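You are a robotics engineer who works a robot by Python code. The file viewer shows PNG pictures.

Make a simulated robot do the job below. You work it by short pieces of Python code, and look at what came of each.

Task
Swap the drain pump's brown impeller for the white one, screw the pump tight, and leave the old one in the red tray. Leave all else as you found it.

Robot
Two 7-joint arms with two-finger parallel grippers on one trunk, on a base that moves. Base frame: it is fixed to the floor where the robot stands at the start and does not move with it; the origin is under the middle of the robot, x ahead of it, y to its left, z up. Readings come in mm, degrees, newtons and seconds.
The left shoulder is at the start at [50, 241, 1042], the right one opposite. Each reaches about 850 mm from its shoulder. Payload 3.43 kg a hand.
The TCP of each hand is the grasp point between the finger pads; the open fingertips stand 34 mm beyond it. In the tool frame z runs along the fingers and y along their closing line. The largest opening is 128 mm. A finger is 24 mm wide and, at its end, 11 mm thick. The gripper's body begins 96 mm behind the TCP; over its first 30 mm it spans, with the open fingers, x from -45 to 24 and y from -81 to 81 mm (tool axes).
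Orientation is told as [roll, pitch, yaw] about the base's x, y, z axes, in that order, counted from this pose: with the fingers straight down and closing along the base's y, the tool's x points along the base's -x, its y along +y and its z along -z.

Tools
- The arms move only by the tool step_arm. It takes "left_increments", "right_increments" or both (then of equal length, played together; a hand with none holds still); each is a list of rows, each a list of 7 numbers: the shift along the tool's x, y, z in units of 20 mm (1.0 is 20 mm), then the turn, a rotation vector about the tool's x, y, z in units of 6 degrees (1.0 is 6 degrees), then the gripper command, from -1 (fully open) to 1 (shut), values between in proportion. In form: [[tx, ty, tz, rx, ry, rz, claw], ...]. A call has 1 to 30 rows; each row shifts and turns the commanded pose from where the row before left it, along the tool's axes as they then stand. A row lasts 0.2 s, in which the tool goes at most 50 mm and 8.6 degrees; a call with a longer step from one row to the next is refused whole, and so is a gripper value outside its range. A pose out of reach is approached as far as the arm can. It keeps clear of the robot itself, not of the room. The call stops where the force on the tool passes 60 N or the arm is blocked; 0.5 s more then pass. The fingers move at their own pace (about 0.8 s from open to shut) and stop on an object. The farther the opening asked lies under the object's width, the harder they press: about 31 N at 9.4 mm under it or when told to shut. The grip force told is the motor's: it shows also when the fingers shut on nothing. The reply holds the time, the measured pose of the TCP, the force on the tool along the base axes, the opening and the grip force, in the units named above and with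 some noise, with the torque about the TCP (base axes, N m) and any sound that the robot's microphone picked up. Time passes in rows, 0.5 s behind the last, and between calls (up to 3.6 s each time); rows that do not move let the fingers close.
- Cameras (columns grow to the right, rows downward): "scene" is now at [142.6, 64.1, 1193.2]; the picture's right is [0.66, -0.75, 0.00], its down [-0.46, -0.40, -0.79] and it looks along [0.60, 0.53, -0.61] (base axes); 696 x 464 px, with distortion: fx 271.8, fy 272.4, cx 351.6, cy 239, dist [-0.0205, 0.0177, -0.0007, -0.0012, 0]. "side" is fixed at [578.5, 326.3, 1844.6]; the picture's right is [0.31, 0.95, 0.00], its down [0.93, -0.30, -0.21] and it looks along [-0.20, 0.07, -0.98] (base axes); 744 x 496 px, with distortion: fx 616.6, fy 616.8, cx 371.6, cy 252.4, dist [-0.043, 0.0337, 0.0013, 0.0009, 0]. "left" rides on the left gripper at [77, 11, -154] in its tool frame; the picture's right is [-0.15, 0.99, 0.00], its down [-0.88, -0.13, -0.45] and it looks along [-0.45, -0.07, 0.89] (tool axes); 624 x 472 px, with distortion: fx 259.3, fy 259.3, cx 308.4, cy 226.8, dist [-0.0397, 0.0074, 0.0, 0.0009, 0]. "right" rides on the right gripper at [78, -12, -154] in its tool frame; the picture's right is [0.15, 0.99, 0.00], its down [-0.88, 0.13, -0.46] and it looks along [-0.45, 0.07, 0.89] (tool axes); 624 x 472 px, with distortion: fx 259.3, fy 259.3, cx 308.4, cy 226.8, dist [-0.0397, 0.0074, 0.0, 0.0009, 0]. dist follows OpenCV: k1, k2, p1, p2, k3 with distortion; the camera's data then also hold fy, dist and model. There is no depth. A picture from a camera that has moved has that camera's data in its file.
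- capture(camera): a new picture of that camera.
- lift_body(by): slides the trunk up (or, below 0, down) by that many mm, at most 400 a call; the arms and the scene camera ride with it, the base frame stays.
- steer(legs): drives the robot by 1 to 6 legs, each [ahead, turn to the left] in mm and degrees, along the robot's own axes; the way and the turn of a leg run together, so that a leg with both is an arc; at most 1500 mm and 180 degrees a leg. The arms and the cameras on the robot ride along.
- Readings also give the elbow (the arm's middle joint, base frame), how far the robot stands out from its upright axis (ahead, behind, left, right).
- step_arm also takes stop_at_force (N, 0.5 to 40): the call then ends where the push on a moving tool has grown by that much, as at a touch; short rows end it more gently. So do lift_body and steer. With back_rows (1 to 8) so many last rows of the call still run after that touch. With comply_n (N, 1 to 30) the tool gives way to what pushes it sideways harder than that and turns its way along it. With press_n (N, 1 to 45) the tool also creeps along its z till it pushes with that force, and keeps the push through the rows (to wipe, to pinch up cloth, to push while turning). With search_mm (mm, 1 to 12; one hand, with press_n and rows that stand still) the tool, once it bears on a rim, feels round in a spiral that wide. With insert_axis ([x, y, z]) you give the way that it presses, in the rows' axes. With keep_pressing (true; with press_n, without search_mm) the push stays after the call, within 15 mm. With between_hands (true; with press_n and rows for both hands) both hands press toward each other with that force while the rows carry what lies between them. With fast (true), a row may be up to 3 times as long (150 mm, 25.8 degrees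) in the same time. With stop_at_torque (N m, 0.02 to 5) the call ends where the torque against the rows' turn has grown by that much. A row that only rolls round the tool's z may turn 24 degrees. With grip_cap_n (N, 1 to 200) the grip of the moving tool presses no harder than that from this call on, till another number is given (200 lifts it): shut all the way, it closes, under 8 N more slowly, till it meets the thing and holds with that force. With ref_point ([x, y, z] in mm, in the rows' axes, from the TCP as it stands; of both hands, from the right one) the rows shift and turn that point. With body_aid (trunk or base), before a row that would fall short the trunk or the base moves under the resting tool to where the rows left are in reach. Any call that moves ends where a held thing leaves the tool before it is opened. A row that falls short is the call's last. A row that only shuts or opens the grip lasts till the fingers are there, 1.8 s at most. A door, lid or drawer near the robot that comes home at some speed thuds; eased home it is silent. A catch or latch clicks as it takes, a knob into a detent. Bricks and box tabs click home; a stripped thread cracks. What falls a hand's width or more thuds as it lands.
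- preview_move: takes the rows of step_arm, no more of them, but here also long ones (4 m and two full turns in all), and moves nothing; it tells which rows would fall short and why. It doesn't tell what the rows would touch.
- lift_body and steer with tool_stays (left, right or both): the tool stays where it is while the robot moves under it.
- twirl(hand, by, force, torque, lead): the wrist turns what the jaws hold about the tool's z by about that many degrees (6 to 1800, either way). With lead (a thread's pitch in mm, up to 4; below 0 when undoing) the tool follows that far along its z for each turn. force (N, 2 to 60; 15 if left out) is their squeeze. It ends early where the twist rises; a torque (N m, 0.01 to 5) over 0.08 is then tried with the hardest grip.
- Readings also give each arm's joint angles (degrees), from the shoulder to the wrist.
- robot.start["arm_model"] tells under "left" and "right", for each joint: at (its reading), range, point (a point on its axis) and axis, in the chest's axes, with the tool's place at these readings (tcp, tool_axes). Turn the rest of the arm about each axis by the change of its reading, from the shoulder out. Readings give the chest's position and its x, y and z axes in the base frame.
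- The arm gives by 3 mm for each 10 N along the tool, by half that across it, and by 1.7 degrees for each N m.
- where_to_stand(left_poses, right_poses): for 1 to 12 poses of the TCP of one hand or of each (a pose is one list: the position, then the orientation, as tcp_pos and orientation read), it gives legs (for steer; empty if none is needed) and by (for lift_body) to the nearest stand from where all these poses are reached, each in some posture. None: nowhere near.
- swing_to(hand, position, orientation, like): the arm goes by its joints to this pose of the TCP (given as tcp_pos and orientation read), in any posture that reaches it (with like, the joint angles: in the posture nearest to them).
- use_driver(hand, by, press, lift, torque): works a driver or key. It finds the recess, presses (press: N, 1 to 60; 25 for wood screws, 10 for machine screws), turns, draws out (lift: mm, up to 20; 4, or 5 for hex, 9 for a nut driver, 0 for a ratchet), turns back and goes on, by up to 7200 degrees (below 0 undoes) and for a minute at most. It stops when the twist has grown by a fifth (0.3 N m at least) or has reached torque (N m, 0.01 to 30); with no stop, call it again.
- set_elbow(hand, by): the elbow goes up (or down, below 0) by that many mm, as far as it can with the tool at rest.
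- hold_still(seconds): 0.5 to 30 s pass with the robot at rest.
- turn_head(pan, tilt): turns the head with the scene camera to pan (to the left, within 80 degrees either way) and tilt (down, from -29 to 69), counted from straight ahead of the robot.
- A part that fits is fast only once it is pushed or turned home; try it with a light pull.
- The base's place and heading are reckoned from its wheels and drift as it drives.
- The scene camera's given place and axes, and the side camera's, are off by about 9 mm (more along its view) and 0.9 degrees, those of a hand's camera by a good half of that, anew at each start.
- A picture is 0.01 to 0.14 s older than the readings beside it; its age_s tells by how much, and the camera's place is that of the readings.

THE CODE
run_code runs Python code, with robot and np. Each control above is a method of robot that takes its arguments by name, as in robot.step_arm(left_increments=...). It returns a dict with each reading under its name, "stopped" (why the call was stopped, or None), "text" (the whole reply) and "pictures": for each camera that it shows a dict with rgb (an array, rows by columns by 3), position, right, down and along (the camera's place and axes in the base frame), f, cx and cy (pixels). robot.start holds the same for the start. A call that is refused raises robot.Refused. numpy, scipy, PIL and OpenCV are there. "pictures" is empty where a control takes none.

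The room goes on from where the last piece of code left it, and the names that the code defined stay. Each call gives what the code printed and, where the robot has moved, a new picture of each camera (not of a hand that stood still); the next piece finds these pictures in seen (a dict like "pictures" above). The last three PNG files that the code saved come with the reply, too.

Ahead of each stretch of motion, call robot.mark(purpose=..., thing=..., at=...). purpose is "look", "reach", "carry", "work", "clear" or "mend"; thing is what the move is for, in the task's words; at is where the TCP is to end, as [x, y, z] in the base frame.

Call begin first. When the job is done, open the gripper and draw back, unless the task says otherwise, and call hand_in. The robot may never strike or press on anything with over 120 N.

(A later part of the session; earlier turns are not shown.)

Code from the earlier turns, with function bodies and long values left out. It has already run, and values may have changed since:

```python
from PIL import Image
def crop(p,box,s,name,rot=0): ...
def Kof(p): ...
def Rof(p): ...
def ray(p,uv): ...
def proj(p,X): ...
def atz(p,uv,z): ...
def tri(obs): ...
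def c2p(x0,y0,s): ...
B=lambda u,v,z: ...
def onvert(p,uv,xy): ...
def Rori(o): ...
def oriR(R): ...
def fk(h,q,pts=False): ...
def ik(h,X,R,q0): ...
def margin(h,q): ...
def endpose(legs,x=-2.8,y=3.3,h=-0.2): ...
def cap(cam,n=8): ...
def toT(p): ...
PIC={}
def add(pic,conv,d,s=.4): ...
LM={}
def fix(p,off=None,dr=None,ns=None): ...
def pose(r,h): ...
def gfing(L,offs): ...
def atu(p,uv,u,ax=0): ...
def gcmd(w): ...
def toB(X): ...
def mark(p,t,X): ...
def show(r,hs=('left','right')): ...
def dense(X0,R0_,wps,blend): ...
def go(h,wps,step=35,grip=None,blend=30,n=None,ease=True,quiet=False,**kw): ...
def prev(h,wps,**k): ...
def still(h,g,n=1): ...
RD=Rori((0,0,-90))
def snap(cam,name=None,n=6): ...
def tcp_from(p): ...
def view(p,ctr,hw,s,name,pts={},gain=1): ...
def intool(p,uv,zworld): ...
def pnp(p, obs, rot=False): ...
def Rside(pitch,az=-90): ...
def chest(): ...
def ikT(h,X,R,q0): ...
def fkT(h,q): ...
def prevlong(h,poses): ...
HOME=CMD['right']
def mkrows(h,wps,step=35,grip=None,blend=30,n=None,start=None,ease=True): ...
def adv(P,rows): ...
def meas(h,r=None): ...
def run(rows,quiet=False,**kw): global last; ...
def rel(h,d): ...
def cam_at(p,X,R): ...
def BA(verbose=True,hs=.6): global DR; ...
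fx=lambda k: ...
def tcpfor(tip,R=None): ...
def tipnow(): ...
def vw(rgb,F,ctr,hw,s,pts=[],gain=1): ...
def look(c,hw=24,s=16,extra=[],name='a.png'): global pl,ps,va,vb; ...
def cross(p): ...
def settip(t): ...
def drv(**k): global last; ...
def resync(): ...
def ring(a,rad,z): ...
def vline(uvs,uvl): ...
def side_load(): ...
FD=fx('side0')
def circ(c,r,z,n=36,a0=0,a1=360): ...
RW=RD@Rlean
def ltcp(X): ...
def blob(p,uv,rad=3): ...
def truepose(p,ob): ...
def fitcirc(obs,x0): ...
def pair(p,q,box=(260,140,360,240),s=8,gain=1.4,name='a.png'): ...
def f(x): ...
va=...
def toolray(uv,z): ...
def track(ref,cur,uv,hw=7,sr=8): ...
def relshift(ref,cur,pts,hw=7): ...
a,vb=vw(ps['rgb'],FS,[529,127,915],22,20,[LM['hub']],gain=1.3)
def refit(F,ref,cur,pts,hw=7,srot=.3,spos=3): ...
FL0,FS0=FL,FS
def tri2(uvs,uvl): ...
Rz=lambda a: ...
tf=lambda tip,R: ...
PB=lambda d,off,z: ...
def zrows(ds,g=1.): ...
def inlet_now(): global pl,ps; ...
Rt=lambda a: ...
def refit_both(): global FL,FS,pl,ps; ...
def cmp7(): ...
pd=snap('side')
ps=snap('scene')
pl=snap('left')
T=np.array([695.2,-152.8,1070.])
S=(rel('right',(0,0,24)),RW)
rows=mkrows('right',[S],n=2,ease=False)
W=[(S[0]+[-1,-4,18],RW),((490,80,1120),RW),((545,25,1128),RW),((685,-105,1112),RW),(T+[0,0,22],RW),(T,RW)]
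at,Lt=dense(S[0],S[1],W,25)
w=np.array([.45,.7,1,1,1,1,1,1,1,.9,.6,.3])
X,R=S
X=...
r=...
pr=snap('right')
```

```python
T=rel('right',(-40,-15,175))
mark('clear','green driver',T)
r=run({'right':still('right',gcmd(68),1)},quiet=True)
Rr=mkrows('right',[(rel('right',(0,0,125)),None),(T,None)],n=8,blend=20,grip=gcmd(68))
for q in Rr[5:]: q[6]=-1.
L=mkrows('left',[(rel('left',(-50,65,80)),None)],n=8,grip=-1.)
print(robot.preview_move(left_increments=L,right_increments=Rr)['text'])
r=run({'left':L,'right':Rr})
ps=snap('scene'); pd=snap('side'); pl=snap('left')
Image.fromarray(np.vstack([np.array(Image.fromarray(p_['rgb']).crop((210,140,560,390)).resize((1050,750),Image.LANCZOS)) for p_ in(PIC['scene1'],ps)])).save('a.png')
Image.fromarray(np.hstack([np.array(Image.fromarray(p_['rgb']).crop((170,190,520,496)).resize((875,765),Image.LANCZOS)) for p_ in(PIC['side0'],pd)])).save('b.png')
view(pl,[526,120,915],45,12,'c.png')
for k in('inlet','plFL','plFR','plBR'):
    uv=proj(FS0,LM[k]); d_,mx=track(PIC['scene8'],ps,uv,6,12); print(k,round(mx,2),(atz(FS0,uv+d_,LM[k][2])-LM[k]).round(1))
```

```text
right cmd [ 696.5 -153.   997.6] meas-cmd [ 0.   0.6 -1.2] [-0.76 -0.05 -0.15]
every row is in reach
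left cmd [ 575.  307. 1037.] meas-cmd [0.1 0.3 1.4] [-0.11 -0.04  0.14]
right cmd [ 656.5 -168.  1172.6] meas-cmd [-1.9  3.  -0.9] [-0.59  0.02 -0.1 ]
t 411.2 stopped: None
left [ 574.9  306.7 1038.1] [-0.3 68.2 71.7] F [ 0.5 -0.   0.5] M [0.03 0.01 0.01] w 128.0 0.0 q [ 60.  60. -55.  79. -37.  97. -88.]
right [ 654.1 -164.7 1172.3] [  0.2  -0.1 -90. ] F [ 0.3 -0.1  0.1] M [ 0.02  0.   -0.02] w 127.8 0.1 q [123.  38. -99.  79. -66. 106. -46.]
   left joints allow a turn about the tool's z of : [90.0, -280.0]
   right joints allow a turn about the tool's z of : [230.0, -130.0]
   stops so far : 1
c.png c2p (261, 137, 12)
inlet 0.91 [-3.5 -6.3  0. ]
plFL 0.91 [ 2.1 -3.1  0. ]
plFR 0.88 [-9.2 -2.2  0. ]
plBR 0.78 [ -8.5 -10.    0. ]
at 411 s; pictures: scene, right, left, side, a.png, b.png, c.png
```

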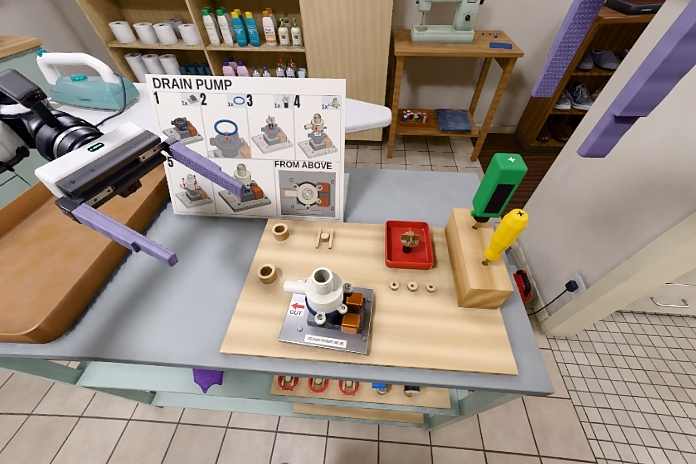

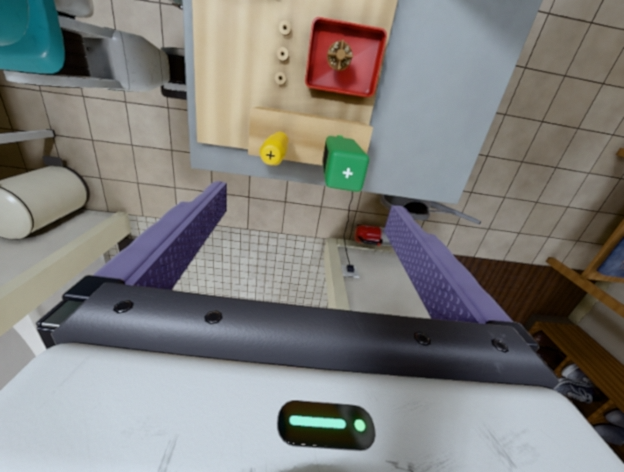

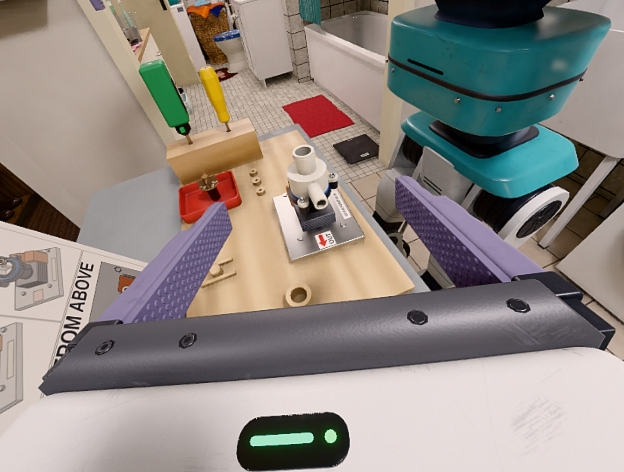

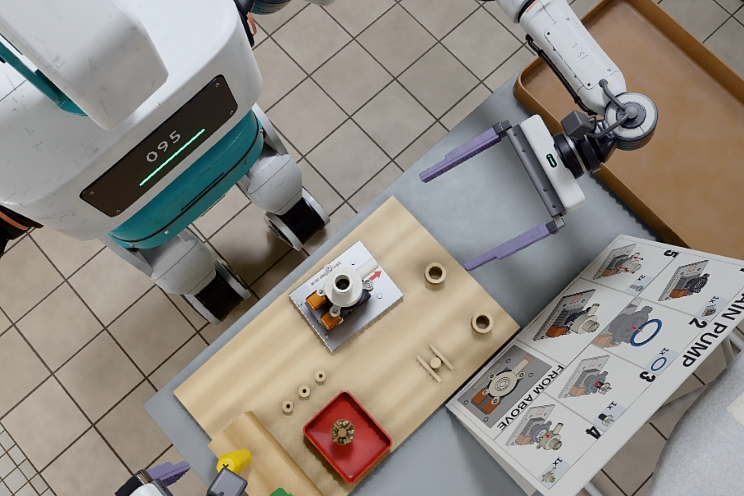

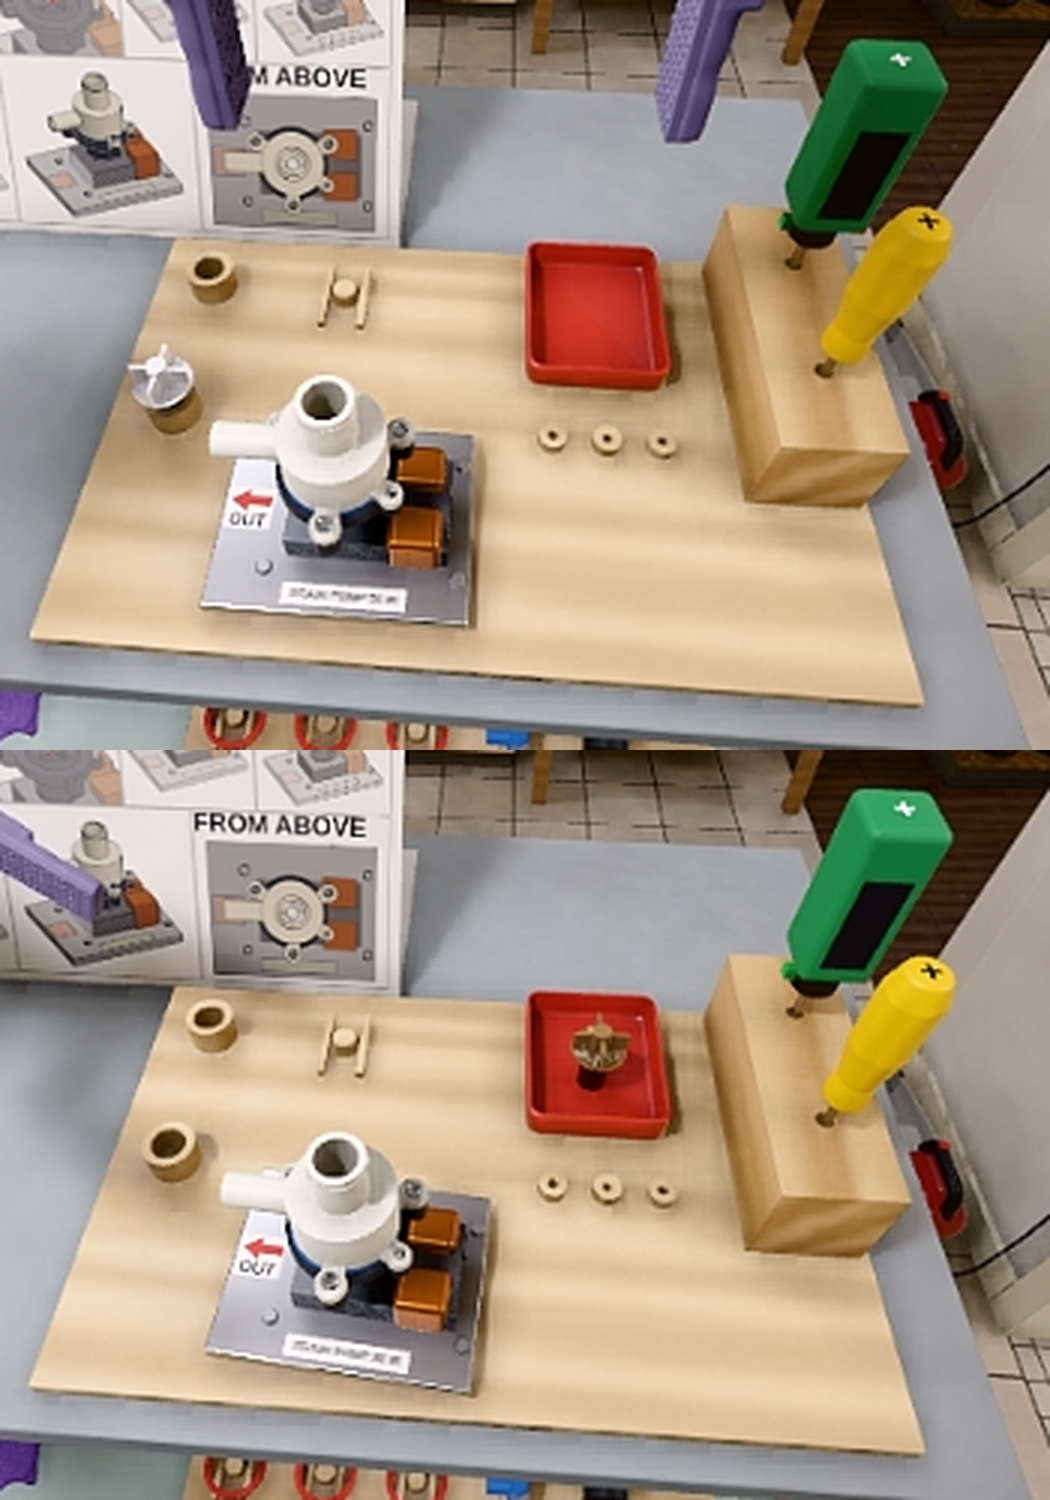

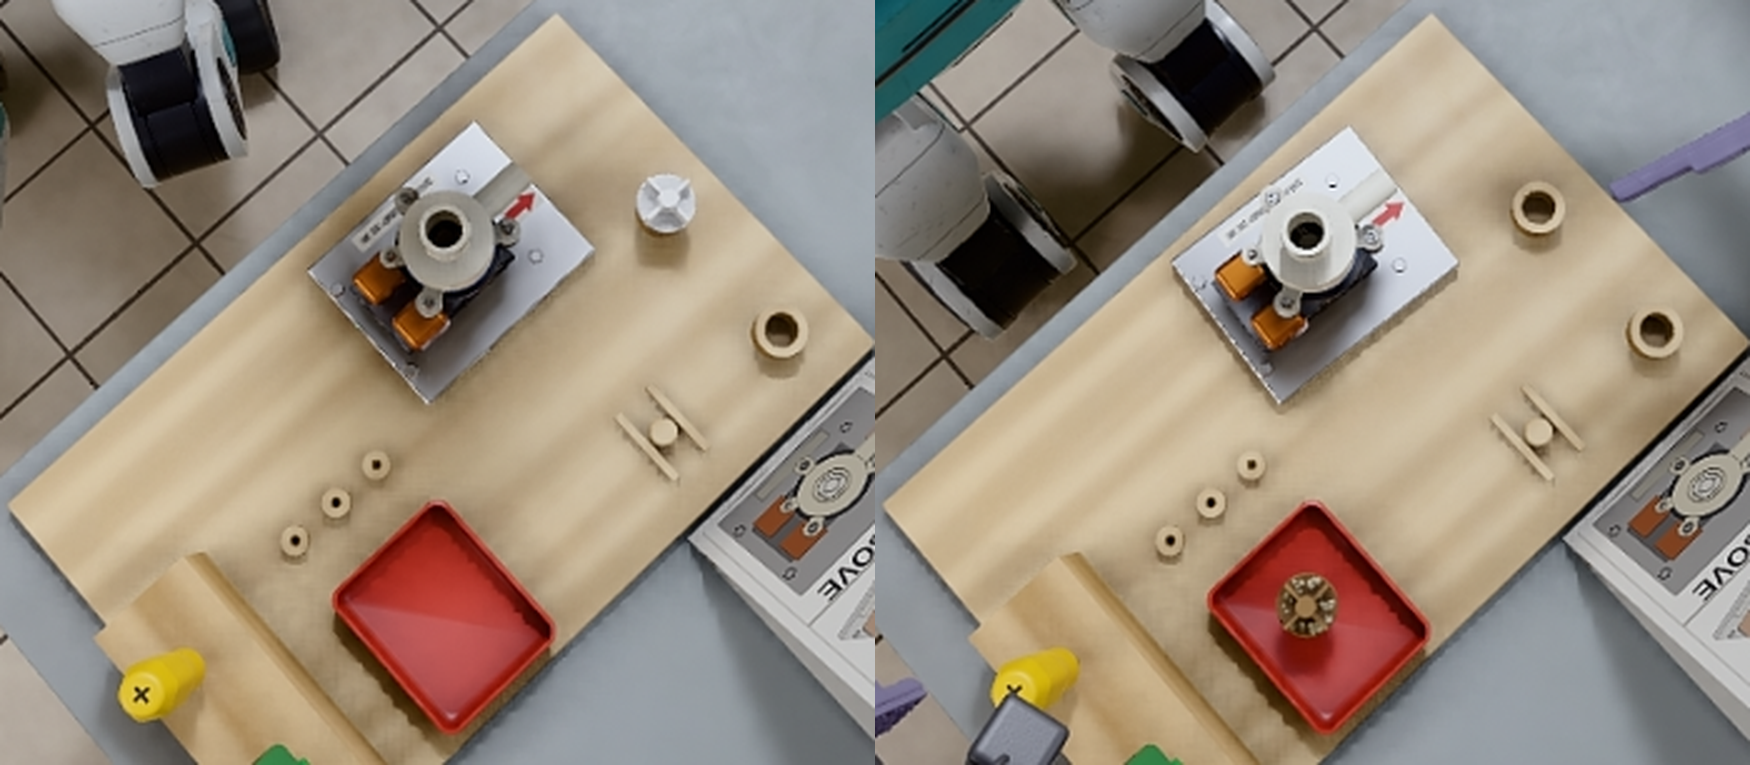

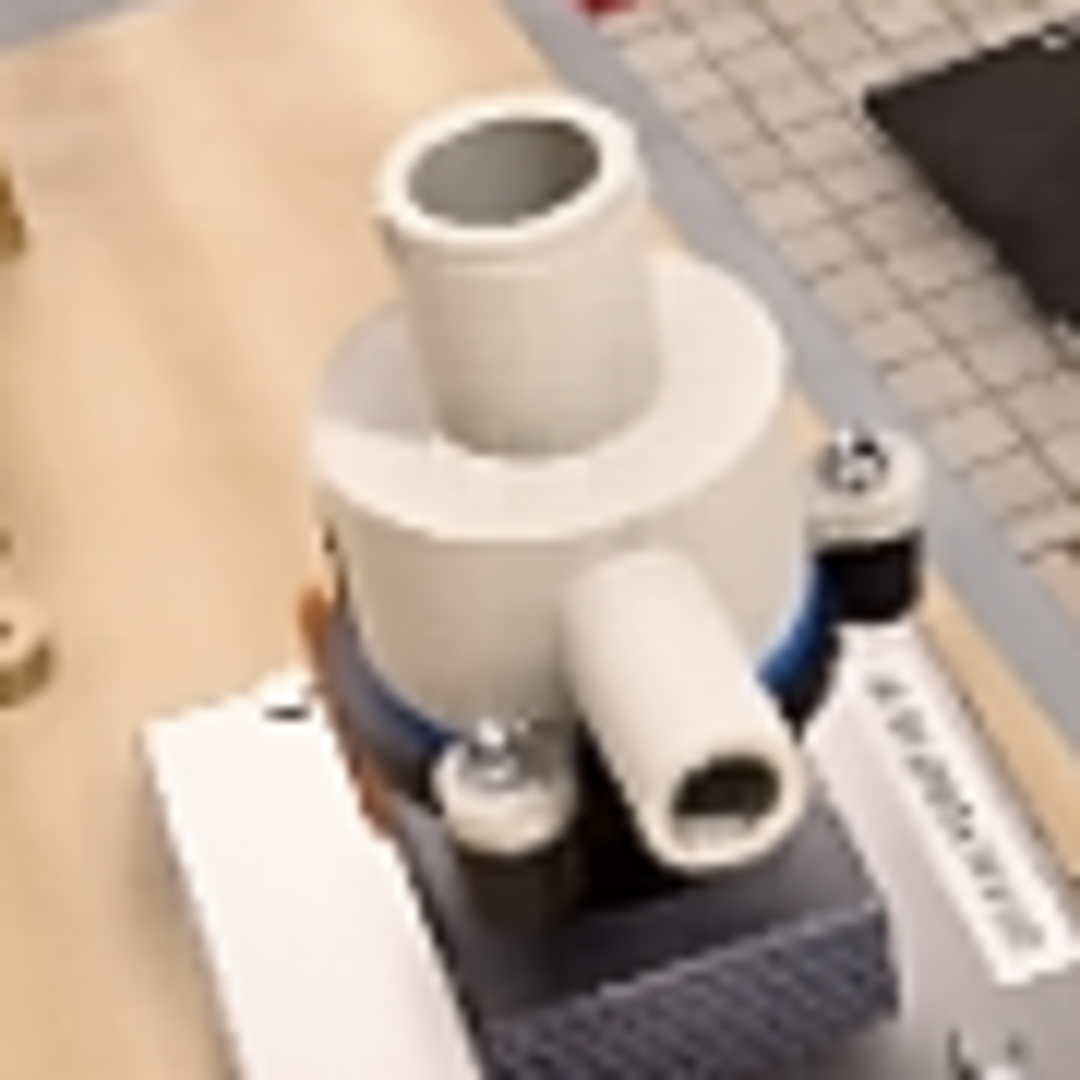

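Request:
hand_in()

```text
Handed in.
```

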